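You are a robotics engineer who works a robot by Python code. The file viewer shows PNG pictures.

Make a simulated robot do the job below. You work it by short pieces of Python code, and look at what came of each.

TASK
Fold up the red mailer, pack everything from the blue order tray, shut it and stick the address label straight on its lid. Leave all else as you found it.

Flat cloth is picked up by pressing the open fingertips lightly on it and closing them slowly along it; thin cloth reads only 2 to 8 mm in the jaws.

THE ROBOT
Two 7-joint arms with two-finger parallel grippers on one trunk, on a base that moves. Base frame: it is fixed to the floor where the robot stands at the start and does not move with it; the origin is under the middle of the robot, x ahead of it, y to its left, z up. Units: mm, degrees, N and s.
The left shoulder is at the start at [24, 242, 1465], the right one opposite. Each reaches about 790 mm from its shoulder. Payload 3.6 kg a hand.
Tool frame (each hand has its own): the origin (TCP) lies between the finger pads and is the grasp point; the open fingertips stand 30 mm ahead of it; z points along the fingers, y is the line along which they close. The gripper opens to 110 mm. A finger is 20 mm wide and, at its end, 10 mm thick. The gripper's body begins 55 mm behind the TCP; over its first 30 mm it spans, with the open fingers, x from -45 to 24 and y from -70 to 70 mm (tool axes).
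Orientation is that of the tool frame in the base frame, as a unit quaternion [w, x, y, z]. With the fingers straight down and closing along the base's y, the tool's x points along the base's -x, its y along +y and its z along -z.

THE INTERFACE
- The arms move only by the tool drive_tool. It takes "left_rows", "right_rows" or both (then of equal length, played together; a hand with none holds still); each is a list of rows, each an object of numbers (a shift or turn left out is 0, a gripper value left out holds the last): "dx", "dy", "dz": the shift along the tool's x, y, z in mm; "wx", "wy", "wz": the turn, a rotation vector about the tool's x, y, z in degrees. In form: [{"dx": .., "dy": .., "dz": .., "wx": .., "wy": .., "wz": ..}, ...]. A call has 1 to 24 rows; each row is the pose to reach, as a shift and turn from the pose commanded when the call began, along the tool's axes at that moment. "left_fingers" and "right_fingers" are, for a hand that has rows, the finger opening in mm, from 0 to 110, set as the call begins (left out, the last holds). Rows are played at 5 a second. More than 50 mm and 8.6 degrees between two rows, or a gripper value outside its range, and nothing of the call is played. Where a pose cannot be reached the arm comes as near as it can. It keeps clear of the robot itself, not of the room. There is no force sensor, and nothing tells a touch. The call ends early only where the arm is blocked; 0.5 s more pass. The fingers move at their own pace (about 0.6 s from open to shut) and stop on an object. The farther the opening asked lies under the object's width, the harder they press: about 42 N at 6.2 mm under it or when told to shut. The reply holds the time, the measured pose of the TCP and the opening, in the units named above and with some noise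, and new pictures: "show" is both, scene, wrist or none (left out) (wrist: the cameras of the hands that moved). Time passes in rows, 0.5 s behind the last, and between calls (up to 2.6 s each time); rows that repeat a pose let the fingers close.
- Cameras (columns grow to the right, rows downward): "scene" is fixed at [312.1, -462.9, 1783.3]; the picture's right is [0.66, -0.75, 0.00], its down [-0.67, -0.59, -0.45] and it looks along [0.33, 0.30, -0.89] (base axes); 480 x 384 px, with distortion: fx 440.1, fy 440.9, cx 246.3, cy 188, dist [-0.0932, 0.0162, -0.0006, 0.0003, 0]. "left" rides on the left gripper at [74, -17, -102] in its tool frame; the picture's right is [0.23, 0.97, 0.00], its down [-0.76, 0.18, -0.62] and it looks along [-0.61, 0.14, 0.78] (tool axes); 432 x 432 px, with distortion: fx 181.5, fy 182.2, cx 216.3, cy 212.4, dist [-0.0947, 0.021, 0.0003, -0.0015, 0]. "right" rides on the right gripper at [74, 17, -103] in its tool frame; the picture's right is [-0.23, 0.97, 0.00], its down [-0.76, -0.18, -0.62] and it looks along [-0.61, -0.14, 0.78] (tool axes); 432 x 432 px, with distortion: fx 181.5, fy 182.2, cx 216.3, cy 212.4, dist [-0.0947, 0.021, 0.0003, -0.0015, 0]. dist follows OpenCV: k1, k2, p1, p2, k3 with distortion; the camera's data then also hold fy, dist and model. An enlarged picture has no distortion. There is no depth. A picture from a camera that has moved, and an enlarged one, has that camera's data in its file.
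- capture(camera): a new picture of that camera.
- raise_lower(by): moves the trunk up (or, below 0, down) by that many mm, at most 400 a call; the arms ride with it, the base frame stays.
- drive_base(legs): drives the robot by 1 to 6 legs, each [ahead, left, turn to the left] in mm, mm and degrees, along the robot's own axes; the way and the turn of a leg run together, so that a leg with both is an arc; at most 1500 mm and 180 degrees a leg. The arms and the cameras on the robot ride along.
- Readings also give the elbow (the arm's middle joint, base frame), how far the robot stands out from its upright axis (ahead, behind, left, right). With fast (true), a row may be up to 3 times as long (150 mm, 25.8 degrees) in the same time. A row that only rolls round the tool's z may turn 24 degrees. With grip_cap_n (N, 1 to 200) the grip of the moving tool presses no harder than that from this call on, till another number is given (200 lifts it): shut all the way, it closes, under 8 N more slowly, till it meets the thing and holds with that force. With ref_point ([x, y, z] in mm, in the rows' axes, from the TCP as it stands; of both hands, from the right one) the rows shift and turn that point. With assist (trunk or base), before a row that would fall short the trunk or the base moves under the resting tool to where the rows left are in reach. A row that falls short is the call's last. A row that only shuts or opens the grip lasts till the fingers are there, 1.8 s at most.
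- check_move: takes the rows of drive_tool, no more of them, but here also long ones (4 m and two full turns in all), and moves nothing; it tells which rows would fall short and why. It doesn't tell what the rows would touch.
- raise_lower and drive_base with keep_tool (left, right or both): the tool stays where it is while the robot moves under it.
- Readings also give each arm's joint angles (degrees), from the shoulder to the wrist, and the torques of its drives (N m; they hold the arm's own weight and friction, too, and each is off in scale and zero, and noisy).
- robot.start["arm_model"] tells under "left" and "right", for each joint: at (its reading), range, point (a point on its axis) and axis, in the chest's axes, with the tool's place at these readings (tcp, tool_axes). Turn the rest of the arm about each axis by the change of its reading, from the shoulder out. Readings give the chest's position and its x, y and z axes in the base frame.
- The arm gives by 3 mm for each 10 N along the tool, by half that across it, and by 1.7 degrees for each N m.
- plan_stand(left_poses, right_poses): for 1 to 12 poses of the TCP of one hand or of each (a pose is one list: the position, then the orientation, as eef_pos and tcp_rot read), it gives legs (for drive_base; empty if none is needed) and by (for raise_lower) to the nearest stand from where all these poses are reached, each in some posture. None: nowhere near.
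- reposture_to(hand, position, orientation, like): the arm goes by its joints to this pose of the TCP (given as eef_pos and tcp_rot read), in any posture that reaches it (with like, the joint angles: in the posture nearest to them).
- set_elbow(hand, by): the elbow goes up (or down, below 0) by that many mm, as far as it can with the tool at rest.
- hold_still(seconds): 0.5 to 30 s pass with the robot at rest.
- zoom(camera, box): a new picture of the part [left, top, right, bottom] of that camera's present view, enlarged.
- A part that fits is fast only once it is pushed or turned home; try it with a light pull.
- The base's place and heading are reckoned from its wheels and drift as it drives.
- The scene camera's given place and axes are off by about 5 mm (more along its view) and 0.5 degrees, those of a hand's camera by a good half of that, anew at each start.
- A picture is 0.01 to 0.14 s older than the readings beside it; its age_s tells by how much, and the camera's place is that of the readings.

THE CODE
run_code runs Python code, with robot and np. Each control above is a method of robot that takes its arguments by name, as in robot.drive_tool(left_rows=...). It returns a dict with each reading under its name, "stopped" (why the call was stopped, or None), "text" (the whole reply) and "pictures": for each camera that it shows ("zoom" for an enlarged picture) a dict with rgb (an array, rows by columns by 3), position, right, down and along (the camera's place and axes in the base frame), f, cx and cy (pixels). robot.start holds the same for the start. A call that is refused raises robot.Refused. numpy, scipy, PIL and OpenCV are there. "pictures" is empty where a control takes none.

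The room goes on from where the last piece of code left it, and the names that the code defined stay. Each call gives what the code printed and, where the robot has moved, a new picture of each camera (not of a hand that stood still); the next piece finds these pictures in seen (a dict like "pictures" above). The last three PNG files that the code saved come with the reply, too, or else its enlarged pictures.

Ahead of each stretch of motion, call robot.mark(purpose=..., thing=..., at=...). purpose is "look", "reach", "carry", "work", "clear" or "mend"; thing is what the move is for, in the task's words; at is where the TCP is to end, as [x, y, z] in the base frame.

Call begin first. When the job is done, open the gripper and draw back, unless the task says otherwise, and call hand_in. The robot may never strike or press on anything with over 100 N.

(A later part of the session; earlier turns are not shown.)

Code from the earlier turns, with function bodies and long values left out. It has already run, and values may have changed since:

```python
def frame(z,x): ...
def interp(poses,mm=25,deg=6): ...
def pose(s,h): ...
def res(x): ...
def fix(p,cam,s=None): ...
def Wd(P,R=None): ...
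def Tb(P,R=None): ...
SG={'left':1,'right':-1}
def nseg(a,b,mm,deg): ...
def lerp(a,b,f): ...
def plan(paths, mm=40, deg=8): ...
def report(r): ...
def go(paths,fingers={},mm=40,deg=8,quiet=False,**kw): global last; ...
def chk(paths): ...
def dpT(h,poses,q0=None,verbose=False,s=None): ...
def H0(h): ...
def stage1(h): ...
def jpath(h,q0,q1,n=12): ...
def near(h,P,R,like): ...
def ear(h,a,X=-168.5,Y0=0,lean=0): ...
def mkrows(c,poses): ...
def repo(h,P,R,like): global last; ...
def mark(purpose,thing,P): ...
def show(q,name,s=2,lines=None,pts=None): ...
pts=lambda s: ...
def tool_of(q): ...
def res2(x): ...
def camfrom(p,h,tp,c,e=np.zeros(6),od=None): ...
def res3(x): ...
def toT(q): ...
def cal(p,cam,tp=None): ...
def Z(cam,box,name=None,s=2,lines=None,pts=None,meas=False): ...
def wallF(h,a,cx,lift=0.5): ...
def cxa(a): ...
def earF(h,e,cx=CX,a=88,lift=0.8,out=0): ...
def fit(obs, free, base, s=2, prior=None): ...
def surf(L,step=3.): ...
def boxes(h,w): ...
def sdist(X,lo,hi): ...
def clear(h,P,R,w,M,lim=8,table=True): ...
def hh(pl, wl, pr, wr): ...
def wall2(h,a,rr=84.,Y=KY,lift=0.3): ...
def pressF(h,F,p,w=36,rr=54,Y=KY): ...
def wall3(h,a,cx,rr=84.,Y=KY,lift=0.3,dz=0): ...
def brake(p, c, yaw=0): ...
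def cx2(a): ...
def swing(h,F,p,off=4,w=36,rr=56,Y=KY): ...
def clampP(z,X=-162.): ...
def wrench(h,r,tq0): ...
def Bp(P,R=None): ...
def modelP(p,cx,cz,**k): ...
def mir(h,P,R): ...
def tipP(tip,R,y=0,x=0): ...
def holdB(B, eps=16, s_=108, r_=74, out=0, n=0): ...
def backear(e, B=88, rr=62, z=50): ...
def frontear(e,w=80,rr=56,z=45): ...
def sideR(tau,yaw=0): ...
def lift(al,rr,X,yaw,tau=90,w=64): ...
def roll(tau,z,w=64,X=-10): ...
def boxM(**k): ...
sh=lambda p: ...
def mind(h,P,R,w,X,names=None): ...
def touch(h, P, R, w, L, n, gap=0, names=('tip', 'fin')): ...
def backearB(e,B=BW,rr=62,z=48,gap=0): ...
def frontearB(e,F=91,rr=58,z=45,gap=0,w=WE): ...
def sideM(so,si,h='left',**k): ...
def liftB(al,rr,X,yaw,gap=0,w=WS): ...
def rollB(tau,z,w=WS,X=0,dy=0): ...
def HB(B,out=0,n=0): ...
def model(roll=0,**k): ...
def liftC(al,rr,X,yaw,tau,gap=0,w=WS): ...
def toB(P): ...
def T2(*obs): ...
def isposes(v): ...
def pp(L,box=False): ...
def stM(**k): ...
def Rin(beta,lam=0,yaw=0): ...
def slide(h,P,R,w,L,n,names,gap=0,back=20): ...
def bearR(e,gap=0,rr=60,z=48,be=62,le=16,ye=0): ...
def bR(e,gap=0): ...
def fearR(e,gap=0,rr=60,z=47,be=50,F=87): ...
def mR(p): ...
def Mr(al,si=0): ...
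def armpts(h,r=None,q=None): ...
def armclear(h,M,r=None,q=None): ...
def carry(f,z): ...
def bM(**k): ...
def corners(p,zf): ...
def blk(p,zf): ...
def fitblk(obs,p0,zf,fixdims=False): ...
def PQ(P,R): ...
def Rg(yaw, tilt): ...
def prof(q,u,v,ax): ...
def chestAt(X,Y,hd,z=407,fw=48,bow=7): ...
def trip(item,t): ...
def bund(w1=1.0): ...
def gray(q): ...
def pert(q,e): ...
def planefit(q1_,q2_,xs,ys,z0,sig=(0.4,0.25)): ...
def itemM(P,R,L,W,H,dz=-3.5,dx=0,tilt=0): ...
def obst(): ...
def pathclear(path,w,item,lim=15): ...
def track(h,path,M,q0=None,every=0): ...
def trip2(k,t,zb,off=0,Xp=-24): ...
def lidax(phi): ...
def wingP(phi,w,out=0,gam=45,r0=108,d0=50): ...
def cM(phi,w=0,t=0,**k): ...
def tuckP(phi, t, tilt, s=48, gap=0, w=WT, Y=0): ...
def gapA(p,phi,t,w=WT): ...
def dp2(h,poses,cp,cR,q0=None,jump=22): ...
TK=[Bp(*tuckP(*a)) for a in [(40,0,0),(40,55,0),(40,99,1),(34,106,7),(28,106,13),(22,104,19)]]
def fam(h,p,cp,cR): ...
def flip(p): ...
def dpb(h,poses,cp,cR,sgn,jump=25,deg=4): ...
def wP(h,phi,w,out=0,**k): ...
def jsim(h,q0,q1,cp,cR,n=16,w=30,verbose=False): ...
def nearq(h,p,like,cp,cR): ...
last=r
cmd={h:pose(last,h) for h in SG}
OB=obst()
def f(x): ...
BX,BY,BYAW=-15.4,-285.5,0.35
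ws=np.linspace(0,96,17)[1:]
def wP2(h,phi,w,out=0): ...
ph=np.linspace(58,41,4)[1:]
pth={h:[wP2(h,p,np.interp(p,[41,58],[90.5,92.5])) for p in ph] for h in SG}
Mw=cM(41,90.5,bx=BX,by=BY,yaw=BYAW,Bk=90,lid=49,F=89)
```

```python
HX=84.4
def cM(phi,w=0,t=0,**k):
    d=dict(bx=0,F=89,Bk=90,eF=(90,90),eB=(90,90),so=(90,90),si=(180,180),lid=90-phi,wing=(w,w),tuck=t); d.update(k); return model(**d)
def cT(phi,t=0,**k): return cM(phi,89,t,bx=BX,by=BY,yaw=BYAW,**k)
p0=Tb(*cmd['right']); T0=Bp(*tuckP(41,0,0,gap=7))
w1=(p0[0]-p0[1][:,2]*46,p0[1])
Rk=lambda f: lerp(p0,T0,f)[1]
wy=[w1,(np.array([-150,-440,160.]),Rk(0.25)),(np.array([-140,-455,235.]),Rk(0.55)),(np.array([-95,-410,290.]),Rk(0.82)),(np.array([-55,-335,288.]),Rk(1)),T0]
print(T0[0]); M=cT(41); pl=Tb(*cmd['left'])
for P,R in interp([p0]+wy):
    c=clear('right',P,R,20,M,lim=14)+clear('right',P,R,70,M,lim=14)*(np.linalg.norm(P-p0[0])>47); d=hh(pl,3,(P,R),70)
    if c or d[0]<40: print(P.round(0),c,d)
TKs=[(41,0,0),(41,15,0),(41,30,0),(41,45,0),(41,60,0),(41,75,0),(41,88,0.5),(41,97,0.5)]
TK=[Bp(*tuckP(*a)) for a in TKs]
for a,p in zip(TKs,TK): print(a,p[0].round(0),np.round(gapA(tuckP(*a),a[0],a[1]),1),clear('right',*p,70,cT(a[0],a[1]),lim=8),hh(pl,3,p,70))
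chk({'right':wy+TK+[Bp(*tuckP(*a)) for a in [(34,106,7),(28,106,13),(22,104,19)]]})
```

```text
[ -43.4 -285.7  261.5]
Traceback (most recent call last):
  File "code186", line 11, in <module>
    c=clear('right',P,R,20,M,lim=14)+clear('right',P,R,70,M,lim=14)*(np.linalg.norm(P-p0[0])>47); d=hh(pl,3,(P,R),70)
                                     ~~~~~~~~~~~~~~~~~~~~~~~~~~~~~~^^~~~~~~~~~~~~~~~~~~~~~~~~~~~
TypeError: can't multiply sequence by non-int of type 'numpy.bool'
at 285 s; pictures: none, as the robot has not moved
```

```python
for P,R in interp([p0]+wy):
    c=clear('right',P,R,20,M,lim=14)+(clear('right',P,R,70,M,lim=14) if np.linalg.norm(P-p0[0])>47 else []); d=hh(pl,3,(P,R),70)
    if c or d[0]<40: print(P.round(0),c,d)
TKs=[(41,0,0),(41,15,0),(41,30,0),(41,45,0),(41,60,0),(41,75,0),(41,88,0.5),(41,97,0.5)]
TK=[Bp(*tuckP(*a)) for a in TKs]
for a,p in zip(TKs,TK): print(a,p[0].round(0),np.round(gapA(tuckP(*a),a[0],a[1]),1),clear('right',*p,70,cT(a[0],a[1]),lim=8),hh(pl,3,p,70))
chk({'right':wy+TK+[Bp(*tuckP(*a)) for a in [(34,106,7),(28,106,13),(22,104,19)]]})
```

```text
[ -75. -402.  115.] [('tip+', 'wingR', 10.0), ('fin+', 'wingR', 10.5), ('tip-', 'wingR', 6.9), ('fin-', 'wingR', 6.9)] (91.0, 'body', 'body')
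[ -98. -402.  113.] [('tip+', 'wingR', 10.5), ('tip-', 'wingR', 6.9)] (91.0, 'body', 'body')
[-121. -402.  112.] [('tip-', 'wingR', 13.4)] (91.0, 'body', 'body')
[-110. -425.  272.] [('tip+', 'tuck', 9.7)] (181.9, 'body', 'tip+')
[-102. -418.  281.] [('tip+', 'tuck', 11.4)] (184.1, 'body', 'tip+')
[ -85. -391.  290.] [('tip+', 'tuck', 11.2)] (177.3, 'body', 'tip+')
[ -75. -372.  289.] [('tip+', 'tuck', 9.9)] (168.6, 'body', 'tip+')
[ -65. -354.  288.] [('tip+', 'tuck', 12.5)] (161.6, 'body', 'tip+')
[ -47. -302.  270.] [('tip+', 'tuck', 11.1)] (127.5, 'rail', 'tip+')
[ -43. -286.  261.] [('tip+', 'tuck', 7.3)] (114.4, 'rail', 'tip+')
(41, 0, 0) [ -48. -286.  256.] [ 52.4 155.4] [('tip+', 'tuck', 1.3)] (108.2, 'rail', 'tip+')
(41, 15, 0) [ -57. -286.  245.] [ 38.5 154.5] [('tip+', 'tuck', 0.6)] (96.0, 'rail', 'tip+')
(41, 30, 0) [ -62. -286.  232.] [ 25.7 150. ] [('tip+', 'tuck', 0.3)] (84.3, 'rail', 'tip+')
(41, 45, 0) [ -63. -286.  220.] [ 15.2 142.5] [('tip+', 'tuck', 0.2)] (74.0, 'rail', 'tip+')
(41, 60, 0) [ -61. -286.  208.] [  7.7 133.6] [('tip-', 'lid', 7.7), ('tip+', 'tuck', 0.2)] (66.7, 'rail', 'tip+')
(41, 75, 0) [ -57. -286.  198.] [  2.6 123.4] [('tip-', 'lid', 3.4), ('tip+', 'tuck', 0.8)] (62.4, 'rail', 'tip+')
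(41, 88, 0.5) [ -51. -286.  190.] [  0.7 114.5] [('tip-', 'lid', 0.6), ('tip+', 'tuck', 1.4)] (61.7, 'rail', 'tip+')
(41, 97, 0.5) [ -46. -286.  185.] [  0.2 107.4] [('tip-', 'lid', 0.3), ('tip+', 'tuck', 1.6)] (62.9, 'rail', 'tip+')
right hand would fall short: row 3, 4, 5 (row 3: joint 4 at its end (1 is at the shoulder); short by 44.0 mm and 21.0 degrees; another posture of the arm reaches the last pose; with assist the robot looks for a place from which the rows are in reach)
at 285 s; pictures: scene
```

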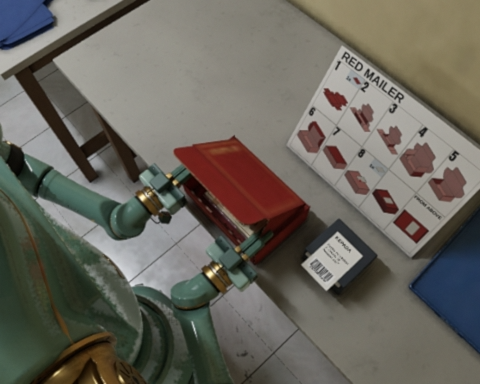

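```python
wy=[w1,(np.array([-112,-455,135.]),Rk(0.12)),(np.array([-55,-485,200.]),Rk(0.42)),(np.array([-20,-460,265.]),Rk(0.75)),(np.array([-22,-385,288.]),Rk(0.96)),(np.array([-35,-320,280.]),Rk(1)),T0]
for P,R in interp([p0]+wy)[2:]:
    c=clear('right',P,R,20,M,lim=14)+(clear('right',P,R,70,M,lim=14) if np.linalg.norm(P-p0[0])>47 else []); d=hh(pl,3,(P,R),70)
    X=(OB[(OB[:,1]<-470)&(OB[:,2]==80)]-P)@R; dd=min(sdist(X,lo,hi).min() for lo,hi in boxes('right',70).values())
    if c or d[0]<40 or dd<25: print(P.round(0),c,d,dd)
chk({'right':wy+TK+[Bp(*tuckP(*a)) for a in [(34,106,7),(28,106,13),(22,104,19)]]})
qq=track('right',[p0]+wy+TK,M,every=5)
```

```text
[-121. -402.  112.] [('tip-', 'wingR', 13.4)] (91.0, 'body', 'body') 62.89975444419359
[-118. -420.  119.] [('tip+', 'wingR', 8.6)] (112.1, 'body', 'body') 56.74208938669535
[-115. -437.  127.] [('tip+', 'wingR', 13.1), ('tip+', 'wingR', 9.6)] (133.0, 'body', 'body') 56.59778822079393
[-112. -455.  135.] [('tip+', 'wingR', 11.0)] (154.3, 'body', 'body') 59.79255292038367
[-104. -459.  144.] [('tip+', 'wingR', 11.1)] (163.4, 'body', 'body') 62.56773593826423
[ -96. -464.  154.] [('tip+', 'wingR', 12.7)] (172.9, 'body', 'body') 67.68812835510275
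[ -88. -468.  163.] [('tip+', 'wingR', 13.9)] (182.8, 'body', 'body') 74.56723733887249
[ -43. -286.  261.] [('tip+', 'tuck', 7.3)] (114.4, 'rail', 'tip+') 237.99997564968922
every row is in reach
[ -75. -402.  115.] [ 12.  27. -68.  98. -60. -80. 130.] [-384. -647.  200.] 186.0
[-112. -455.  135.] [ 15.  47. -75. 117. -49. -77. 119.] [-384. -738.  258.] 227.0
[ -71. -476.  181.] [ 27.  61. -68. 131. -10. -56.  77.] [-357. -788.  329.] 191.0
[ -40. -474.  228.] [ 56.  63. -73. 131.  52. -63.  35.] [-295. -792.  389.] 199.0
[ -20. -445.  270.] [ 79.  49. -78. 117.  97. -91.  19.] [-212. -742.  427.] 231.0
[ -26. -363.  285.] [  94.   27.  -91.  100.  121. -105.   19.] [-140. -639.  481.] 244.0
[ -48. -286.  256.] [  92.   13.  -94.   93.  120. -104.   23.] [-122. -565.  469.] 214.0
[ -57. -286.  198.] [  85.   12.  -96.   92.  111. -100.   22.] [-127. -564.  429.] 156.0
forearm-lid (np.float64(148.0), array([ -46., -286.,  185.]), array([-128., -560.,  421.])) elbow minY (np.float64(-798.0), array([ -55., -485.,  200.])) margin (np.float64(11.0), np.int64(4), array([ -50., -481.,  209.])) end [ 83.  12. -96.  89. 108. -98.  19.]
at 285 s; pictures: scene
```

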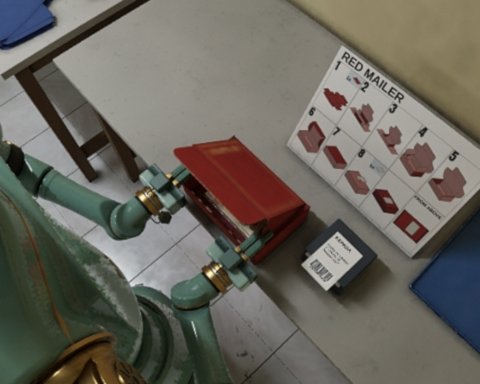

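```python
wy[0]=(p0[0]-p0[1][:,2]*50,p0[1]); wy[1]=(np.array([-117,-455,135.]),Rk(0.12))
mark('clear','red mailer: right lid wing',wy[0][0])
r=go({'right':[p0]},fingers={'right':20},quiet=True); print(r['right_grip_width']); assert r['right_grip_width']>15
mark('reach','red mailer: tuck flap',T0[0])
r=go({'right':wy[:3]},mm=40,deg=8.4,quiet=True)
qs=Z('scene',[160,100,330,270],'b.png',lines=[M[k] for k in ['wingL','wingR','lid','tuck','outL','outR','front']])
r=go({'right':wy[3:]},fingers={'right':70},mm=40,deg=8.4)
qr=Z('right',[0,0,432,432],'a.png',meas=True,lines=[M[k] for k in ('wingR','outR','front','lid','tuck')])
```

```text
20.2
rows 12 t 290.2
left [ -75.4 -169.8  116.7] err [ 0.7 -0.4  2. ] 0.5deg grip 2.2 q [ 13.  27. -69.  98. -60. -80. 130.] tq [ 5.4  0.2  1.   4.  -0.2  0.   0.1]
right [ -46.1 -284.3  260.9] err [-2.6  1.3 -0.6] 0.3deg grip 70.5 q [  94.   12.  -95.   92.  121. -102.   22.] tq [13.8  0.3  4.2 -1.  -0.1 -0.  -0.1]
at 290 s; pictures: scene, right, b.png, a.png
```

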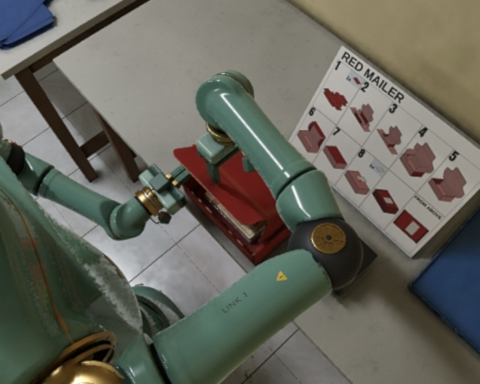

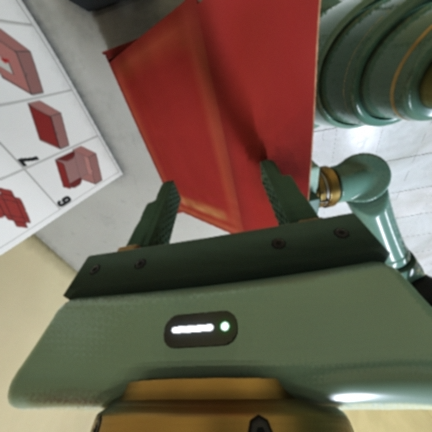

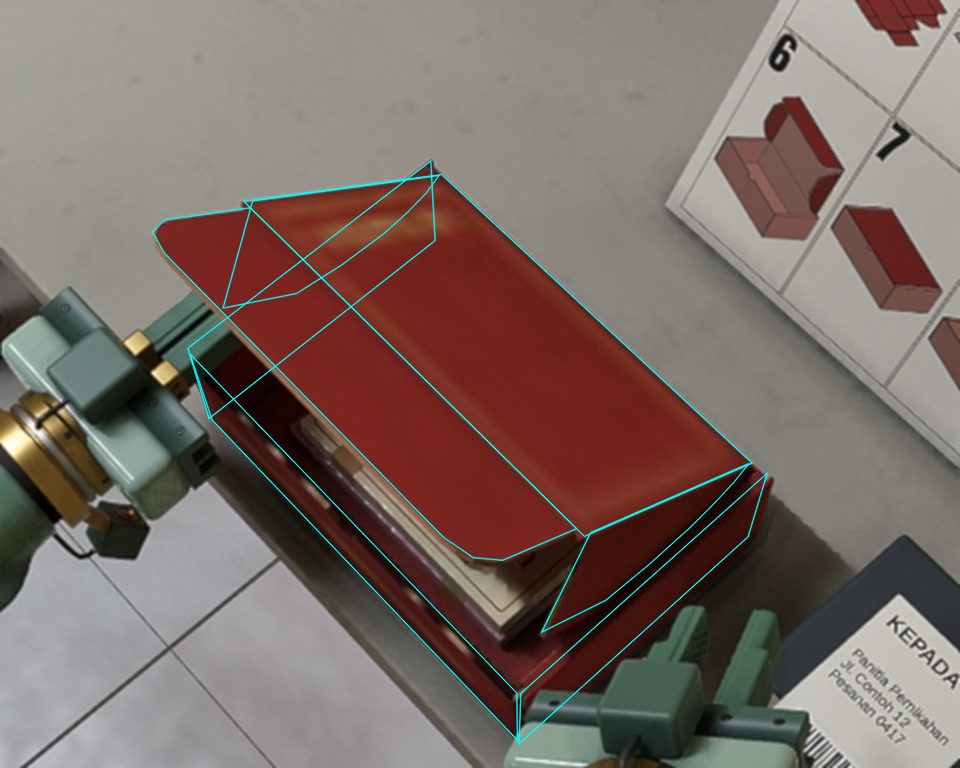

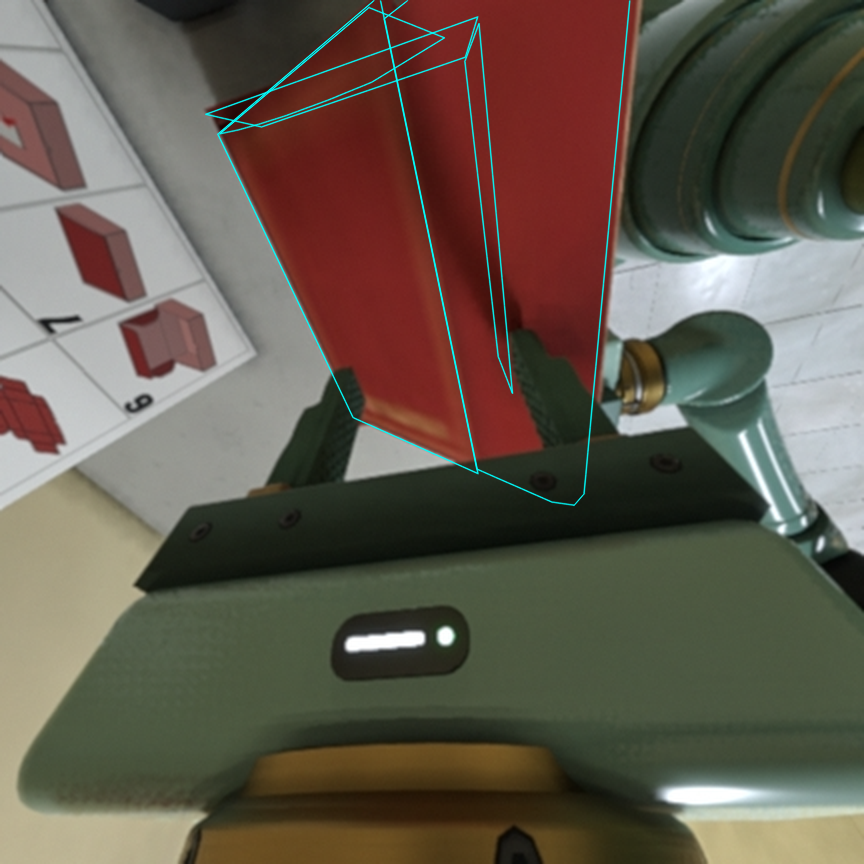

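```python
mark('work','red mailer: fold the tuck flap',TK[-1][0])
r=go({'right':TK},mm=30)
M=cT(41,97)
qr=Z('right',[100,0,360,260],'a.png',meas=True,lines=[M[k] for k in ('outR','front','lid','tuck')])
qs=Z('scene',[160,100,330,270],'b.png',lines=[M[k] for k in ['lid','tuck','outL','outR','front']])
ql=Z('left',[0,60,300,300],'c.png',meas=True,lines=[M[k] for k in ('front','tuck')])
```

```text
rows 8 t 292.2
left [ -77.  -169.4  115.7] err [-0.8  0.1  1. ] 0.4deg grip 2.2 q [ 13.  27. -69.  98. -60. -80. 130.] tq [ 8.1  0.3  1.9  5.3 -1.  -0.4  0.1]
right [ -47.  -284.9  186.4] err [-0.6  0.7  1.5] 0.8deg grip 70.5 q [ 86.  12. -98.  90. 110. -96.  18.] tq [12.8  1.   2.9 -1.5 -1.  -0.3 -0.1]
at 292 s; pictures: scene, right, a.png, b.png, c.png
```

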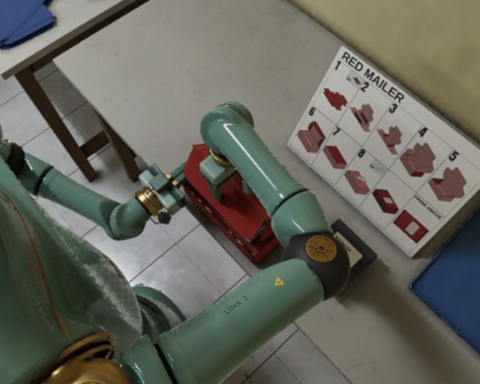

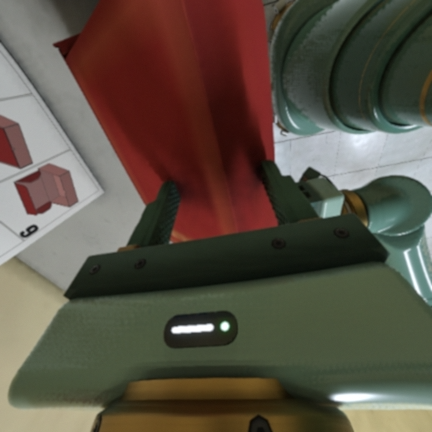

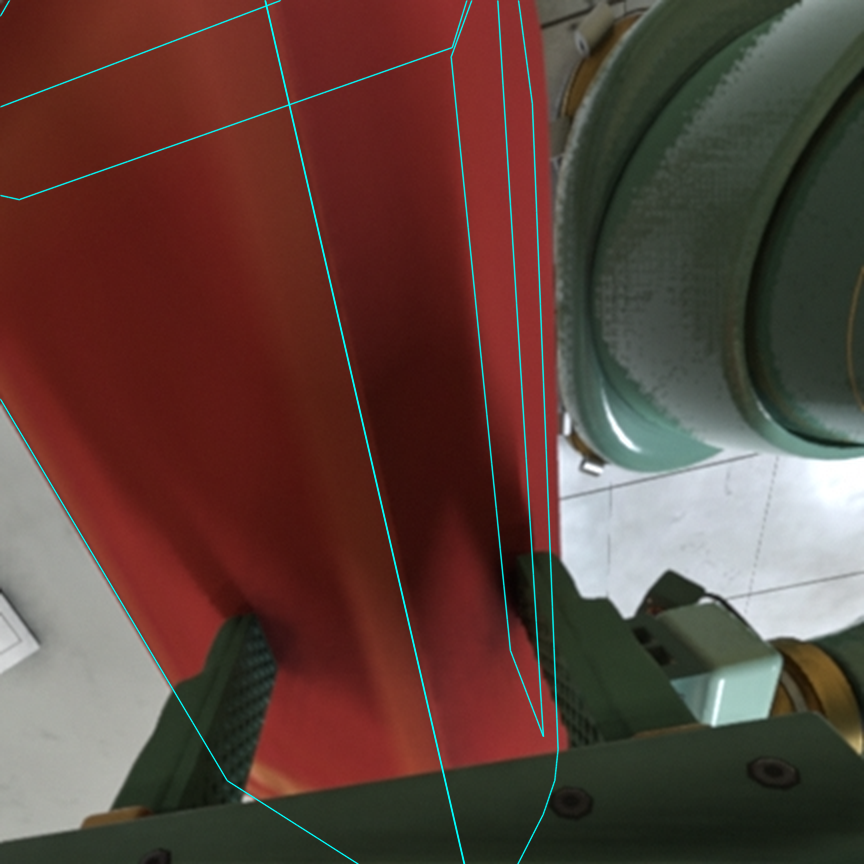

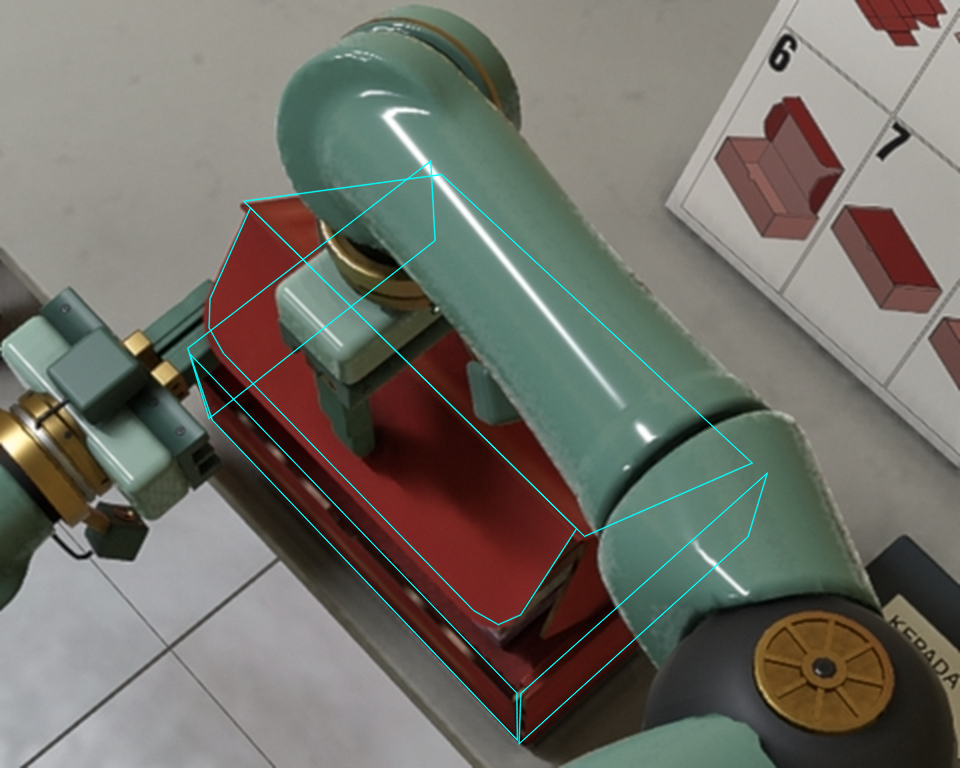

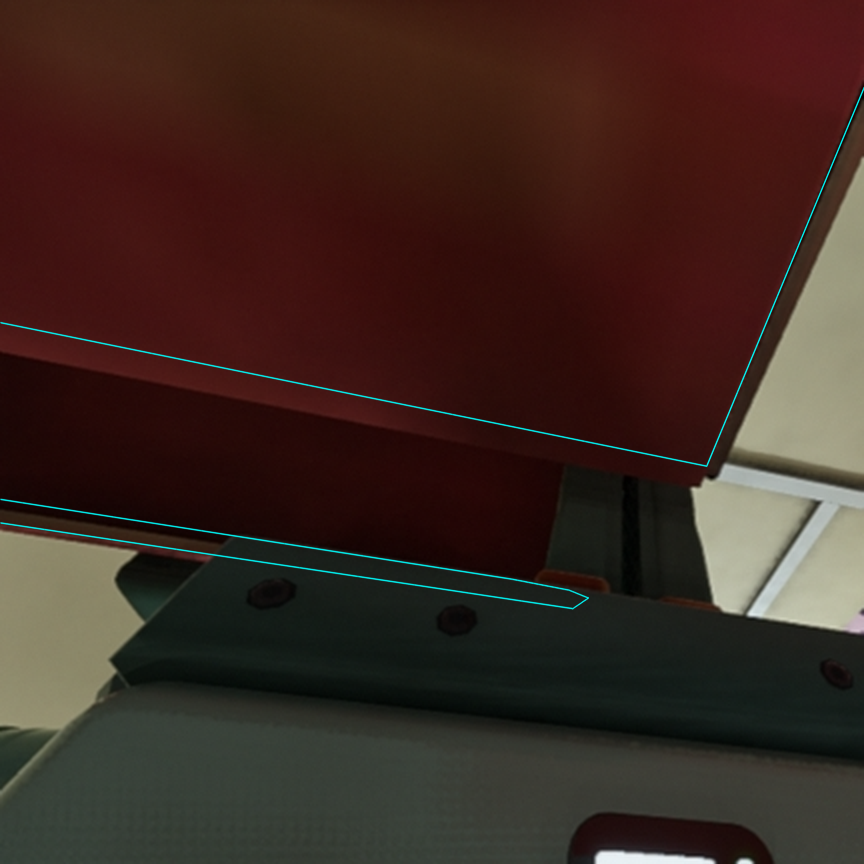

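```python
p0=Tb(*cmd['left']); Rl=frame([0.25,-0.72,-0.65]/np.linalg.norm([0.25,-0.72,-0.65]),np.cross([0.945,0.327,0],np.array([0.25,-0.72,-0.65])/np.linalg.norm([0.25,-0.72,-0.65])))
print(Rl.round(2))
Lp=[(p0[0]-p0[1][:,2]*52,p0[1]),(np.array([-130,-125,135.]),lerp(p0,(p0[0],Rl),0.35)[1]),(np.array([-105,-85,165.]),Rl)]
pr=Tb(*cmd['right'])
for P,R in interp([p0]+Lp):
    c=clear('left',P,R,16,M,lim=10)
    if c: print(P.round(0),c)
chk({'left':Lp})
```

```text
[[-0.2  0.9  0.2]
 [ 0.6  0.3 -0.7]
 [-0.8  0.  -0.7]]
[ -76. -169.  115.] [('fin-', 'tuck', 2.3), ('tip+', 'wingL', 4.9), ('fin+', 'wingL', 4.9), ('tip-', 'wingL', 8.0), ('fin-', 'wingL', 8.4)]
[ -93. -170.  114.] [('tip-', 'tuck', 6.5), ('fin-', 'tuck', 2.3), ('tip+', 'wingL', 4.9), ('tip-', 'wingL', 8.3)]
[-111. -170.  112.] [('tip-', 'tuck', 4.0), ('fin-', 'tuck', 9.8), ('tip+', 'wingL', 4.9), ('tip-', 'wingL', 8.8)]
[-128. -170.  111.] [('tip-', 'tuck', 4.0)]
[-128. -161.  116.] [('tip-', 'tuck', 4.1)]
[-129. -152.  121.] [('tip-', 'tuck', 6.5)]
every row is in reach
at 292 s; pictures: scene
```

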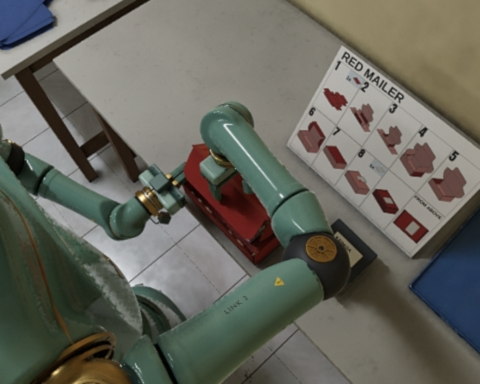

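```python
Lp=[(p0[0]-p0[1][:,2]*48+[0,2,-3],p0[1]),(np.array([-130,-135,118.]),lerp(p0,(p0[0],Rl),0.2)[1]),(np.array([-122,-105,142.]),lerp(p0,(p0[0],Rl),0.55)[1]),(np.array([-105,-85,165.]),Rl)]
mark('clear','red mailer: left lid wing',Lp[-1][0])
r=go({'left':[p0]},fingers={'left':13},quiet=True); print(r['left_grip_width']); assert r['left_grip_width']>9
r=go({'left':Lp},mm=30,deg=8.4)
ql=Z('left',[80,0,340,260],'c.png',meas=True,lines=[M[k] for k in ('front','tuck','lid','outL')])
qs=Z('scene',[160,100,330,270],'b.png',lines=[M[k] for k in ['lid','tuck','outL','outR','front']])
```

```text
13.4
rows 13 t 296.1
left [-105.   -83.8  164.9] err [ 0.   1.2 -0.1] 0.2deg grip 13.4 q [ 106.   61. -146.  119.   -2.    7.   62.] tq [14.5 -1.1  3.9  1.  -0.1  0.1  0.1]
right [ -48.  -285.2  185.7] err [-1.5  0.5  0.8] 0.4deg grip 70.1 q [ 85.  12. -98.  90. 109. -96.  19.] tq [14.1  0.5  3.6 -1.1 -0.9 -0.2 -0.1]
at 296 s; pictures: scene, left, c.png, b.png
```

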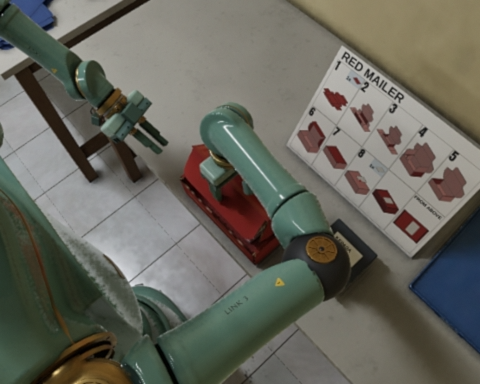

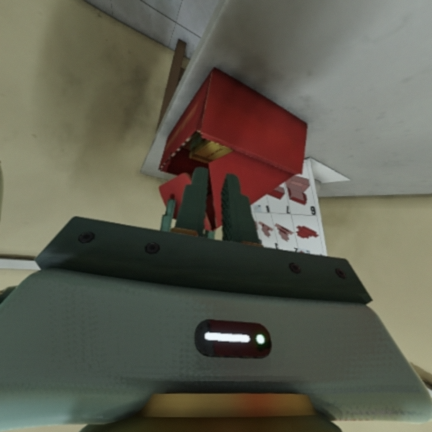

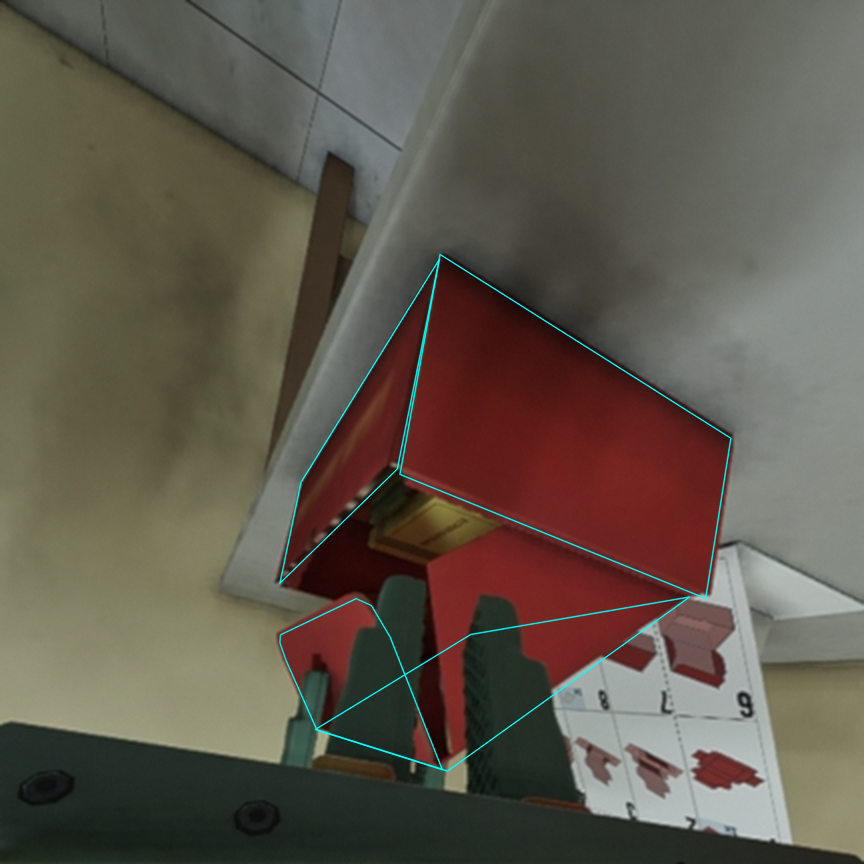

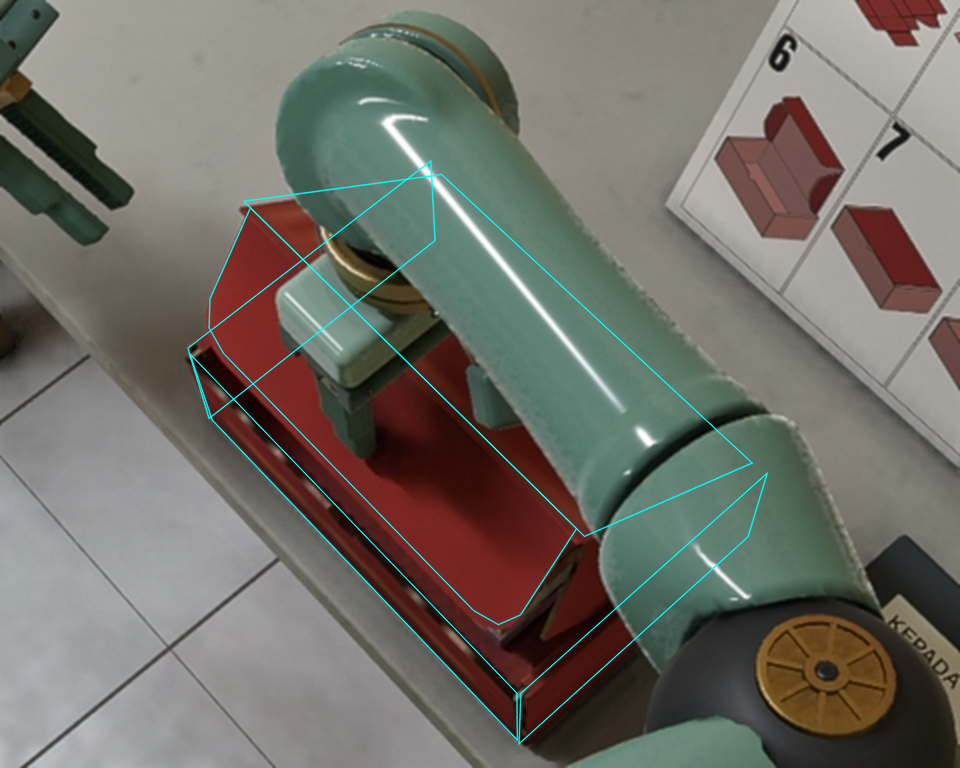

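```python
import inspect
from PIL import Image
for c,n in (('scene','a.png'),('left','b.png'),('right','c.png')):
    r=robot.capture(camera=c)
    p=r['pictures'][c]
    Image.fromarray(p['rgb']).resize((p['rgb'].shape[1]*2,p['rgb'].shape[0]*2),Image.LANCZOS).save(n)
print(r['text'][:1500])
```

```text
taken
at 296 s; pictures: a.png, b.png, c.png
```

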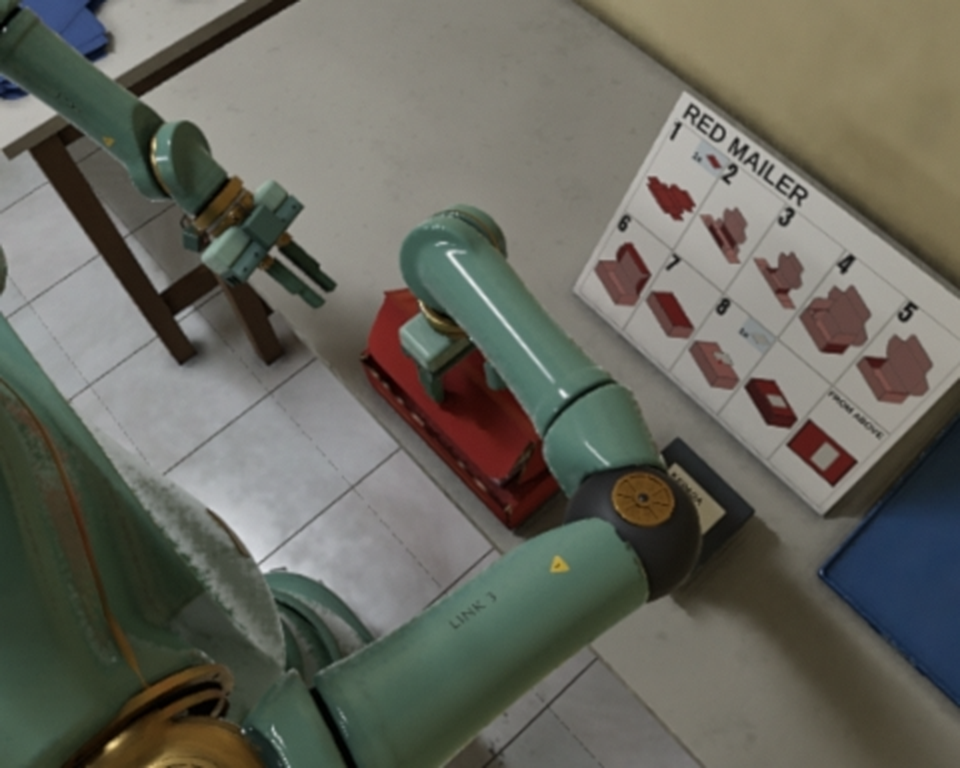

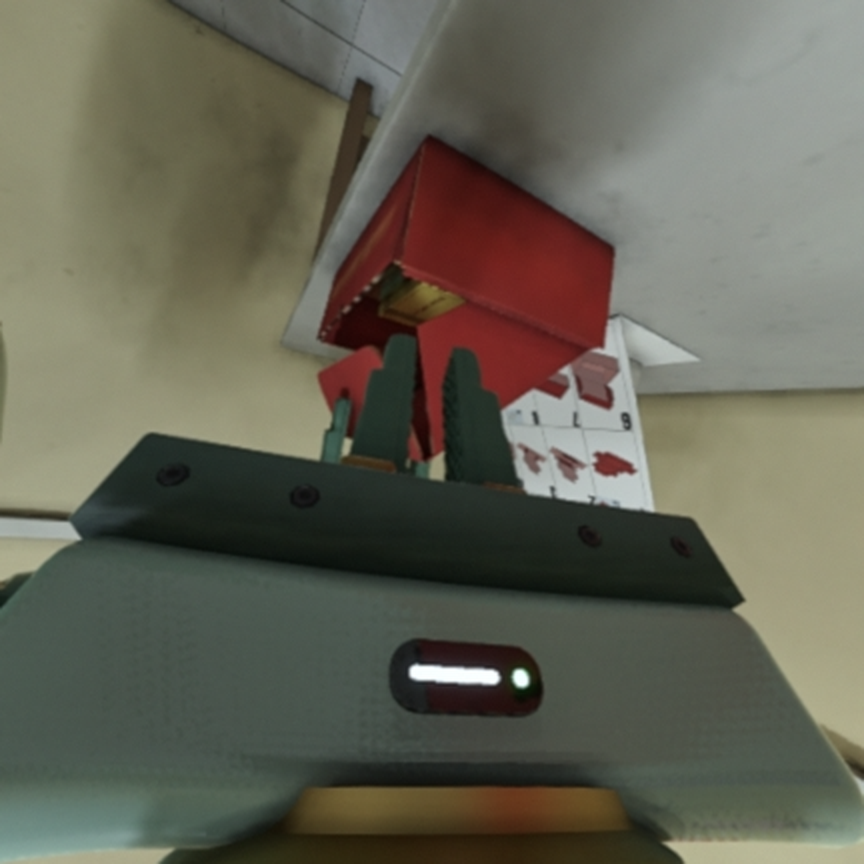

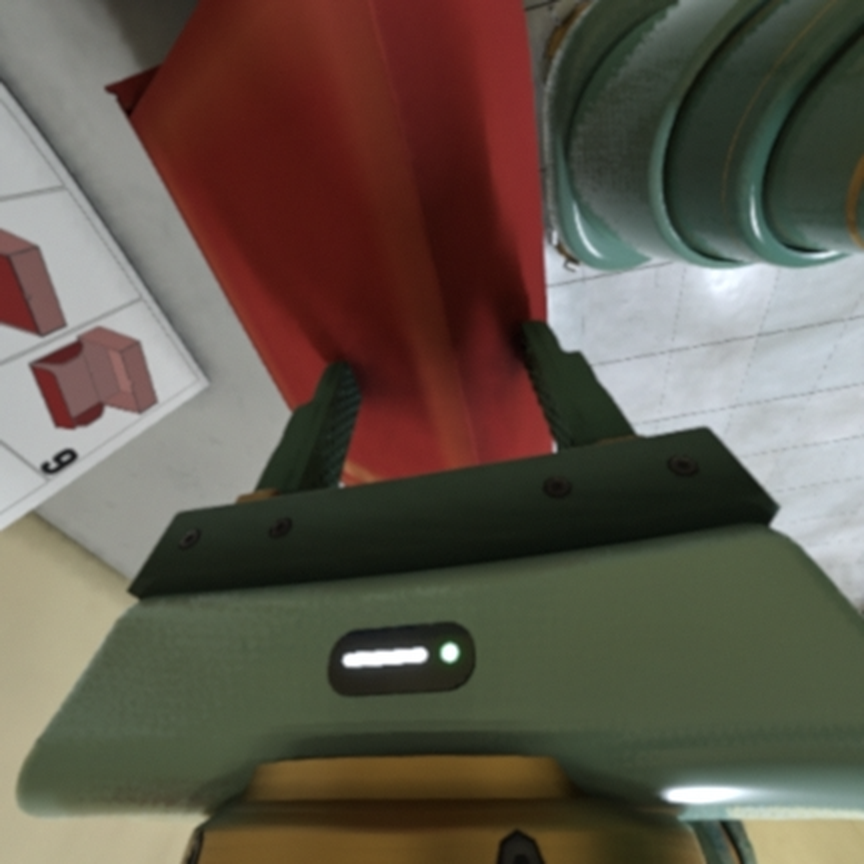

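```python
ps=[tuckP(34,106,7),tuckP(31,106,10)]
for p,(a,b) in zip(ps,((34,106),(31,106))): print(p[0].round(1),gapA(p,a,b))
path=[Bp(*p) for p in ps]
chk({'right':path})
mark('work','red mailer lid',path[-1][0])
go({'right':path},mm=12,deg=5)
M=cT(31,106)
print(M.keys()); print(M['tuck'].round(1)); print(M['front'].round(1) if 'front' in M else '')
q=Z('left',(130,110,270,250),'a.png',lines=[np.vstack([M[k],M[k][:1]]) for k in ('tuck','lid')],meas=True)
q2=Z('scene',(170,130,300,270),'b.png',lines=[np.vstack([M[k],M[k][:1]]) for k in ('tuck','lid')])
```

```text
[-35.6   0.  166.1] (np.float64(0.3338969337854665), np.float64(99.50182381949705))
[-39.8   0.  159.7] (np.float64(0.33721641247397827), np.float64(99.49024742157269))
every row is in reach
rows 3 t 297.1
left [-104.9  -83.9  163.3] err [ 0.1  1.1 -1.7] 0.0deg grip 13.4 q [ 106.   61. -146.  118.   -2.    7.   62.] tq [14.3 -0.9  4.2  1.3 -0.1  0.2  0. ]
right [ -55.7 -285.9  161.5] err [-0.5 -0.1  1.8] 0.2deg grip 70.7 q [  83.   13. -102.   97.   94.  -92.   27.] tq [12.8  0.5  3.1 -0.7 -0.4 -0.4 -0. ]
dict_keys(['floor', 'front', 'back', 'lid', 'tuck', 'eFL', 'eBL', 'outL', 'inL', 'wingL', 'slotLa', 'slotLb', 'eFR', 'eBR', 'outR', 'inR', 'wingR', 'slotRa', 'slotRb'])
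[[ -71.  -398.3  168.4]
 [ -86.3 -398.4  111.4]
 [ -89.9 -392.    97.9]
 [ -91.3 -378.    93. ]
 [ -92.4 -194.    93. ]
 [ -91.2 -180.    97.9]
 [ -87.6 -173.4  111.4]
 [ -72.4 -173.3  168.4]
 [ -71.  -398.3  168.4]]
[[ -98.9 -411.     1.2]
 [-100.4 -411.    83.4]
 [-101.9 -161.    83.4]
 [-100.5 -161.     1.2]
 [ -98.9 -411.     1.2]]
at 297 s; pictures: scene, right, a.png, b.png
```

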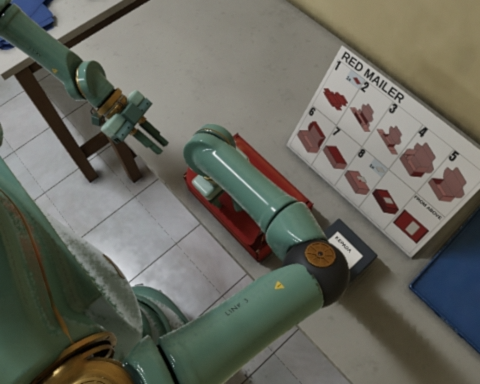

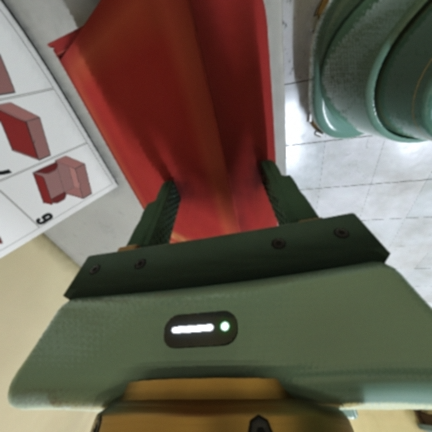

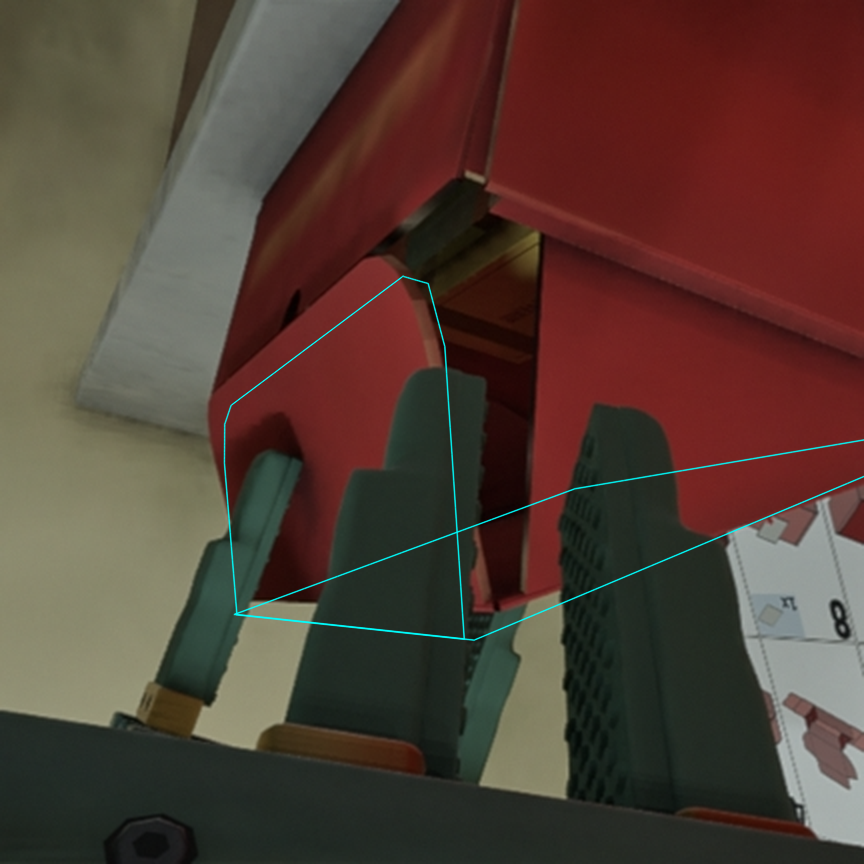

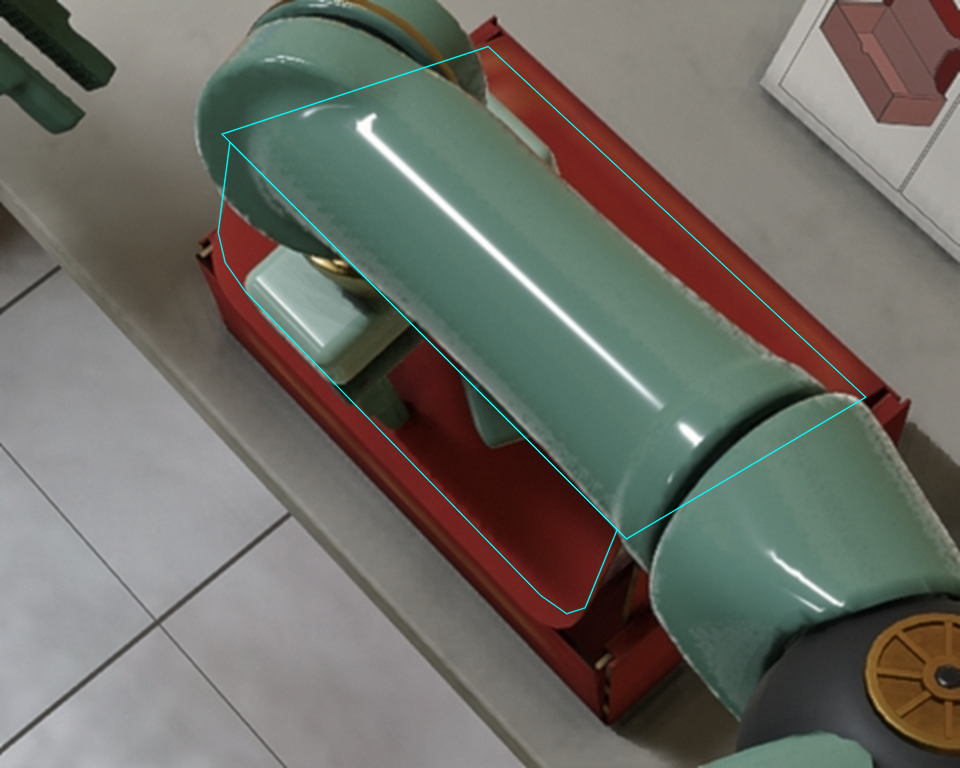

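```python
qa=Z('left',(160,125,220,185),'a.png',meas=True)
qb=Z('scene',(232,228,274,270),'b.png')
qc=Z('scene',(186,150,228,192),'c.png')
print(qa['position'],qb['position'])
```

```text
[-160.7   27.9  174.7] [-304.8 -620.5  998.1]
at 297 s; pictures: a.png, b.png, c.png
```

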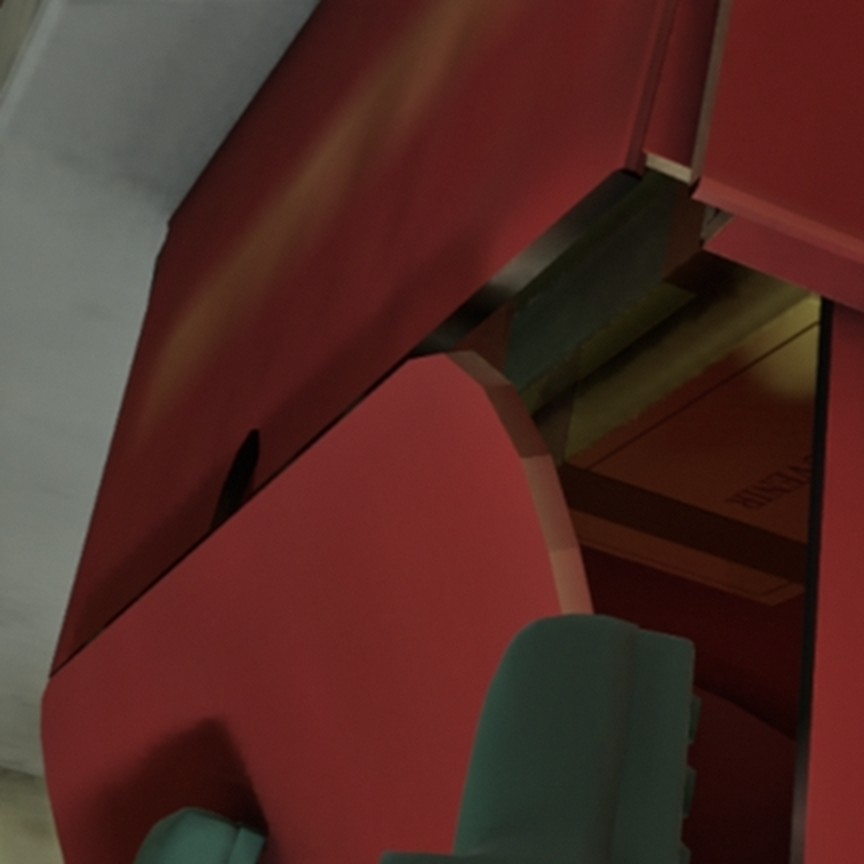

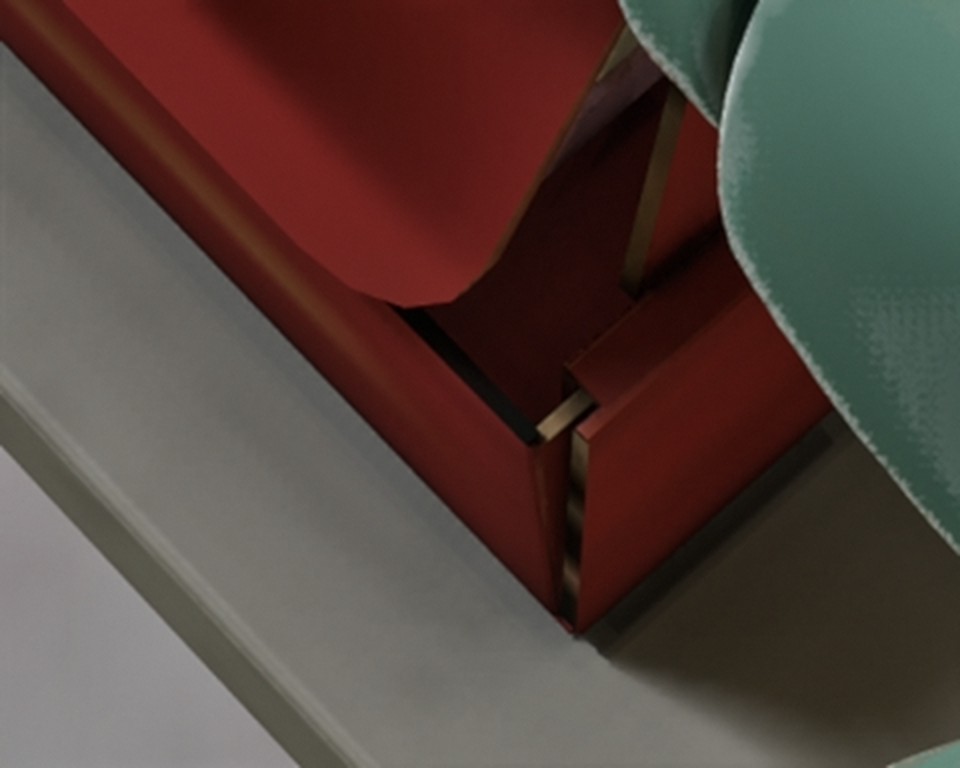

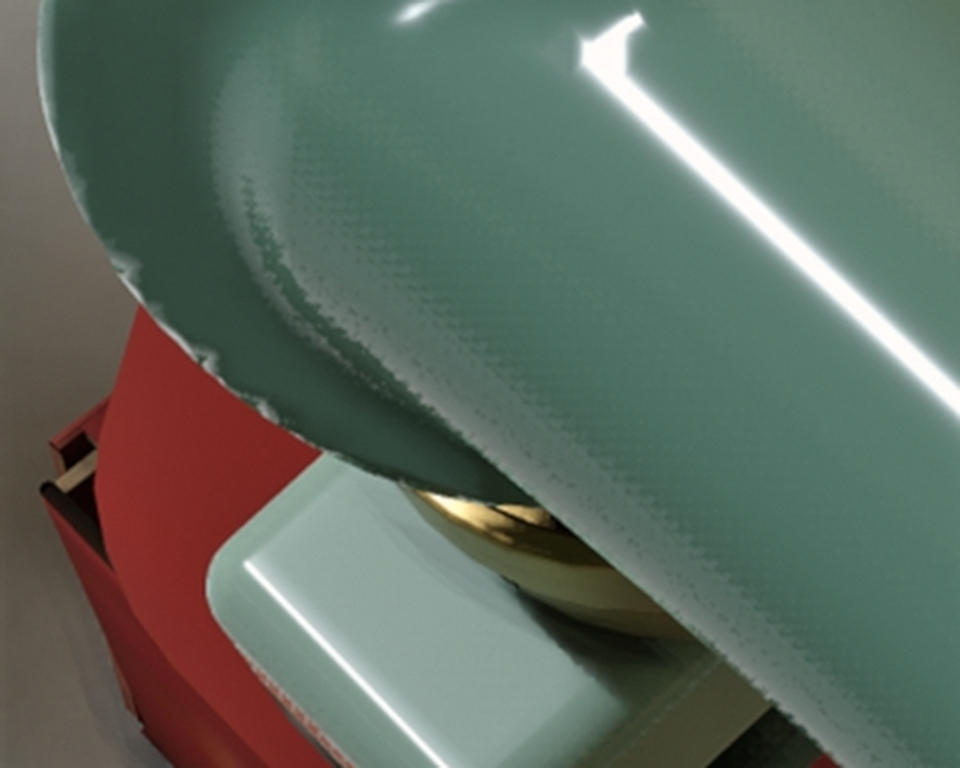

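```python
def edges(M,ks): return [np.vstack([M[k],M[k][:1]]) for k in ks]
M=cT(29,97)
print(M['tuck'].round(1))
show(q,'a.png',2,edges(M,('tuck','lid','front','outL')))
show(qa,'b.png',2,edges(M,('tuck','lid','front','outL')))
show(qb,'c.png',2,edges(M,('tuck','lid','front','outR')))
P,R=Tb(*pose(last,'right')); print(P,R.round(3))
for y in(35,45,-35,-45): print(y,(P+R@[0,y,30]).round(1))
```

```text
[[ -73.8 -398.4  163.4]
 [ -96.  -398.5  108.7]
 [-101.2 -392.    95.7]
 [-103.2 -378.    91.1]
 [-104.3 -194.    91.1]
 [-102.5 -180.    95.7]
 [ -97.3 -173.5  108.7]
 [ -75.2 -173.4  163.4]
 [ -73.8 -398.4  163.4]]
[ -55.7 -285.9  161.5] [[ 0.  -1.   0.2]
 [-1.  -0.   0. ]
 [ 0.  -0.2 -1. ]]
35 [ -84.9 -286.2  125.9]
45 [ -94.8 -286.3  124.1]
-35 [ -16.  -285.5  138. ]
-45 [  -6.1 -285.4  139.8]
at 297 s; pictures: a.png, b.png, c.png
```

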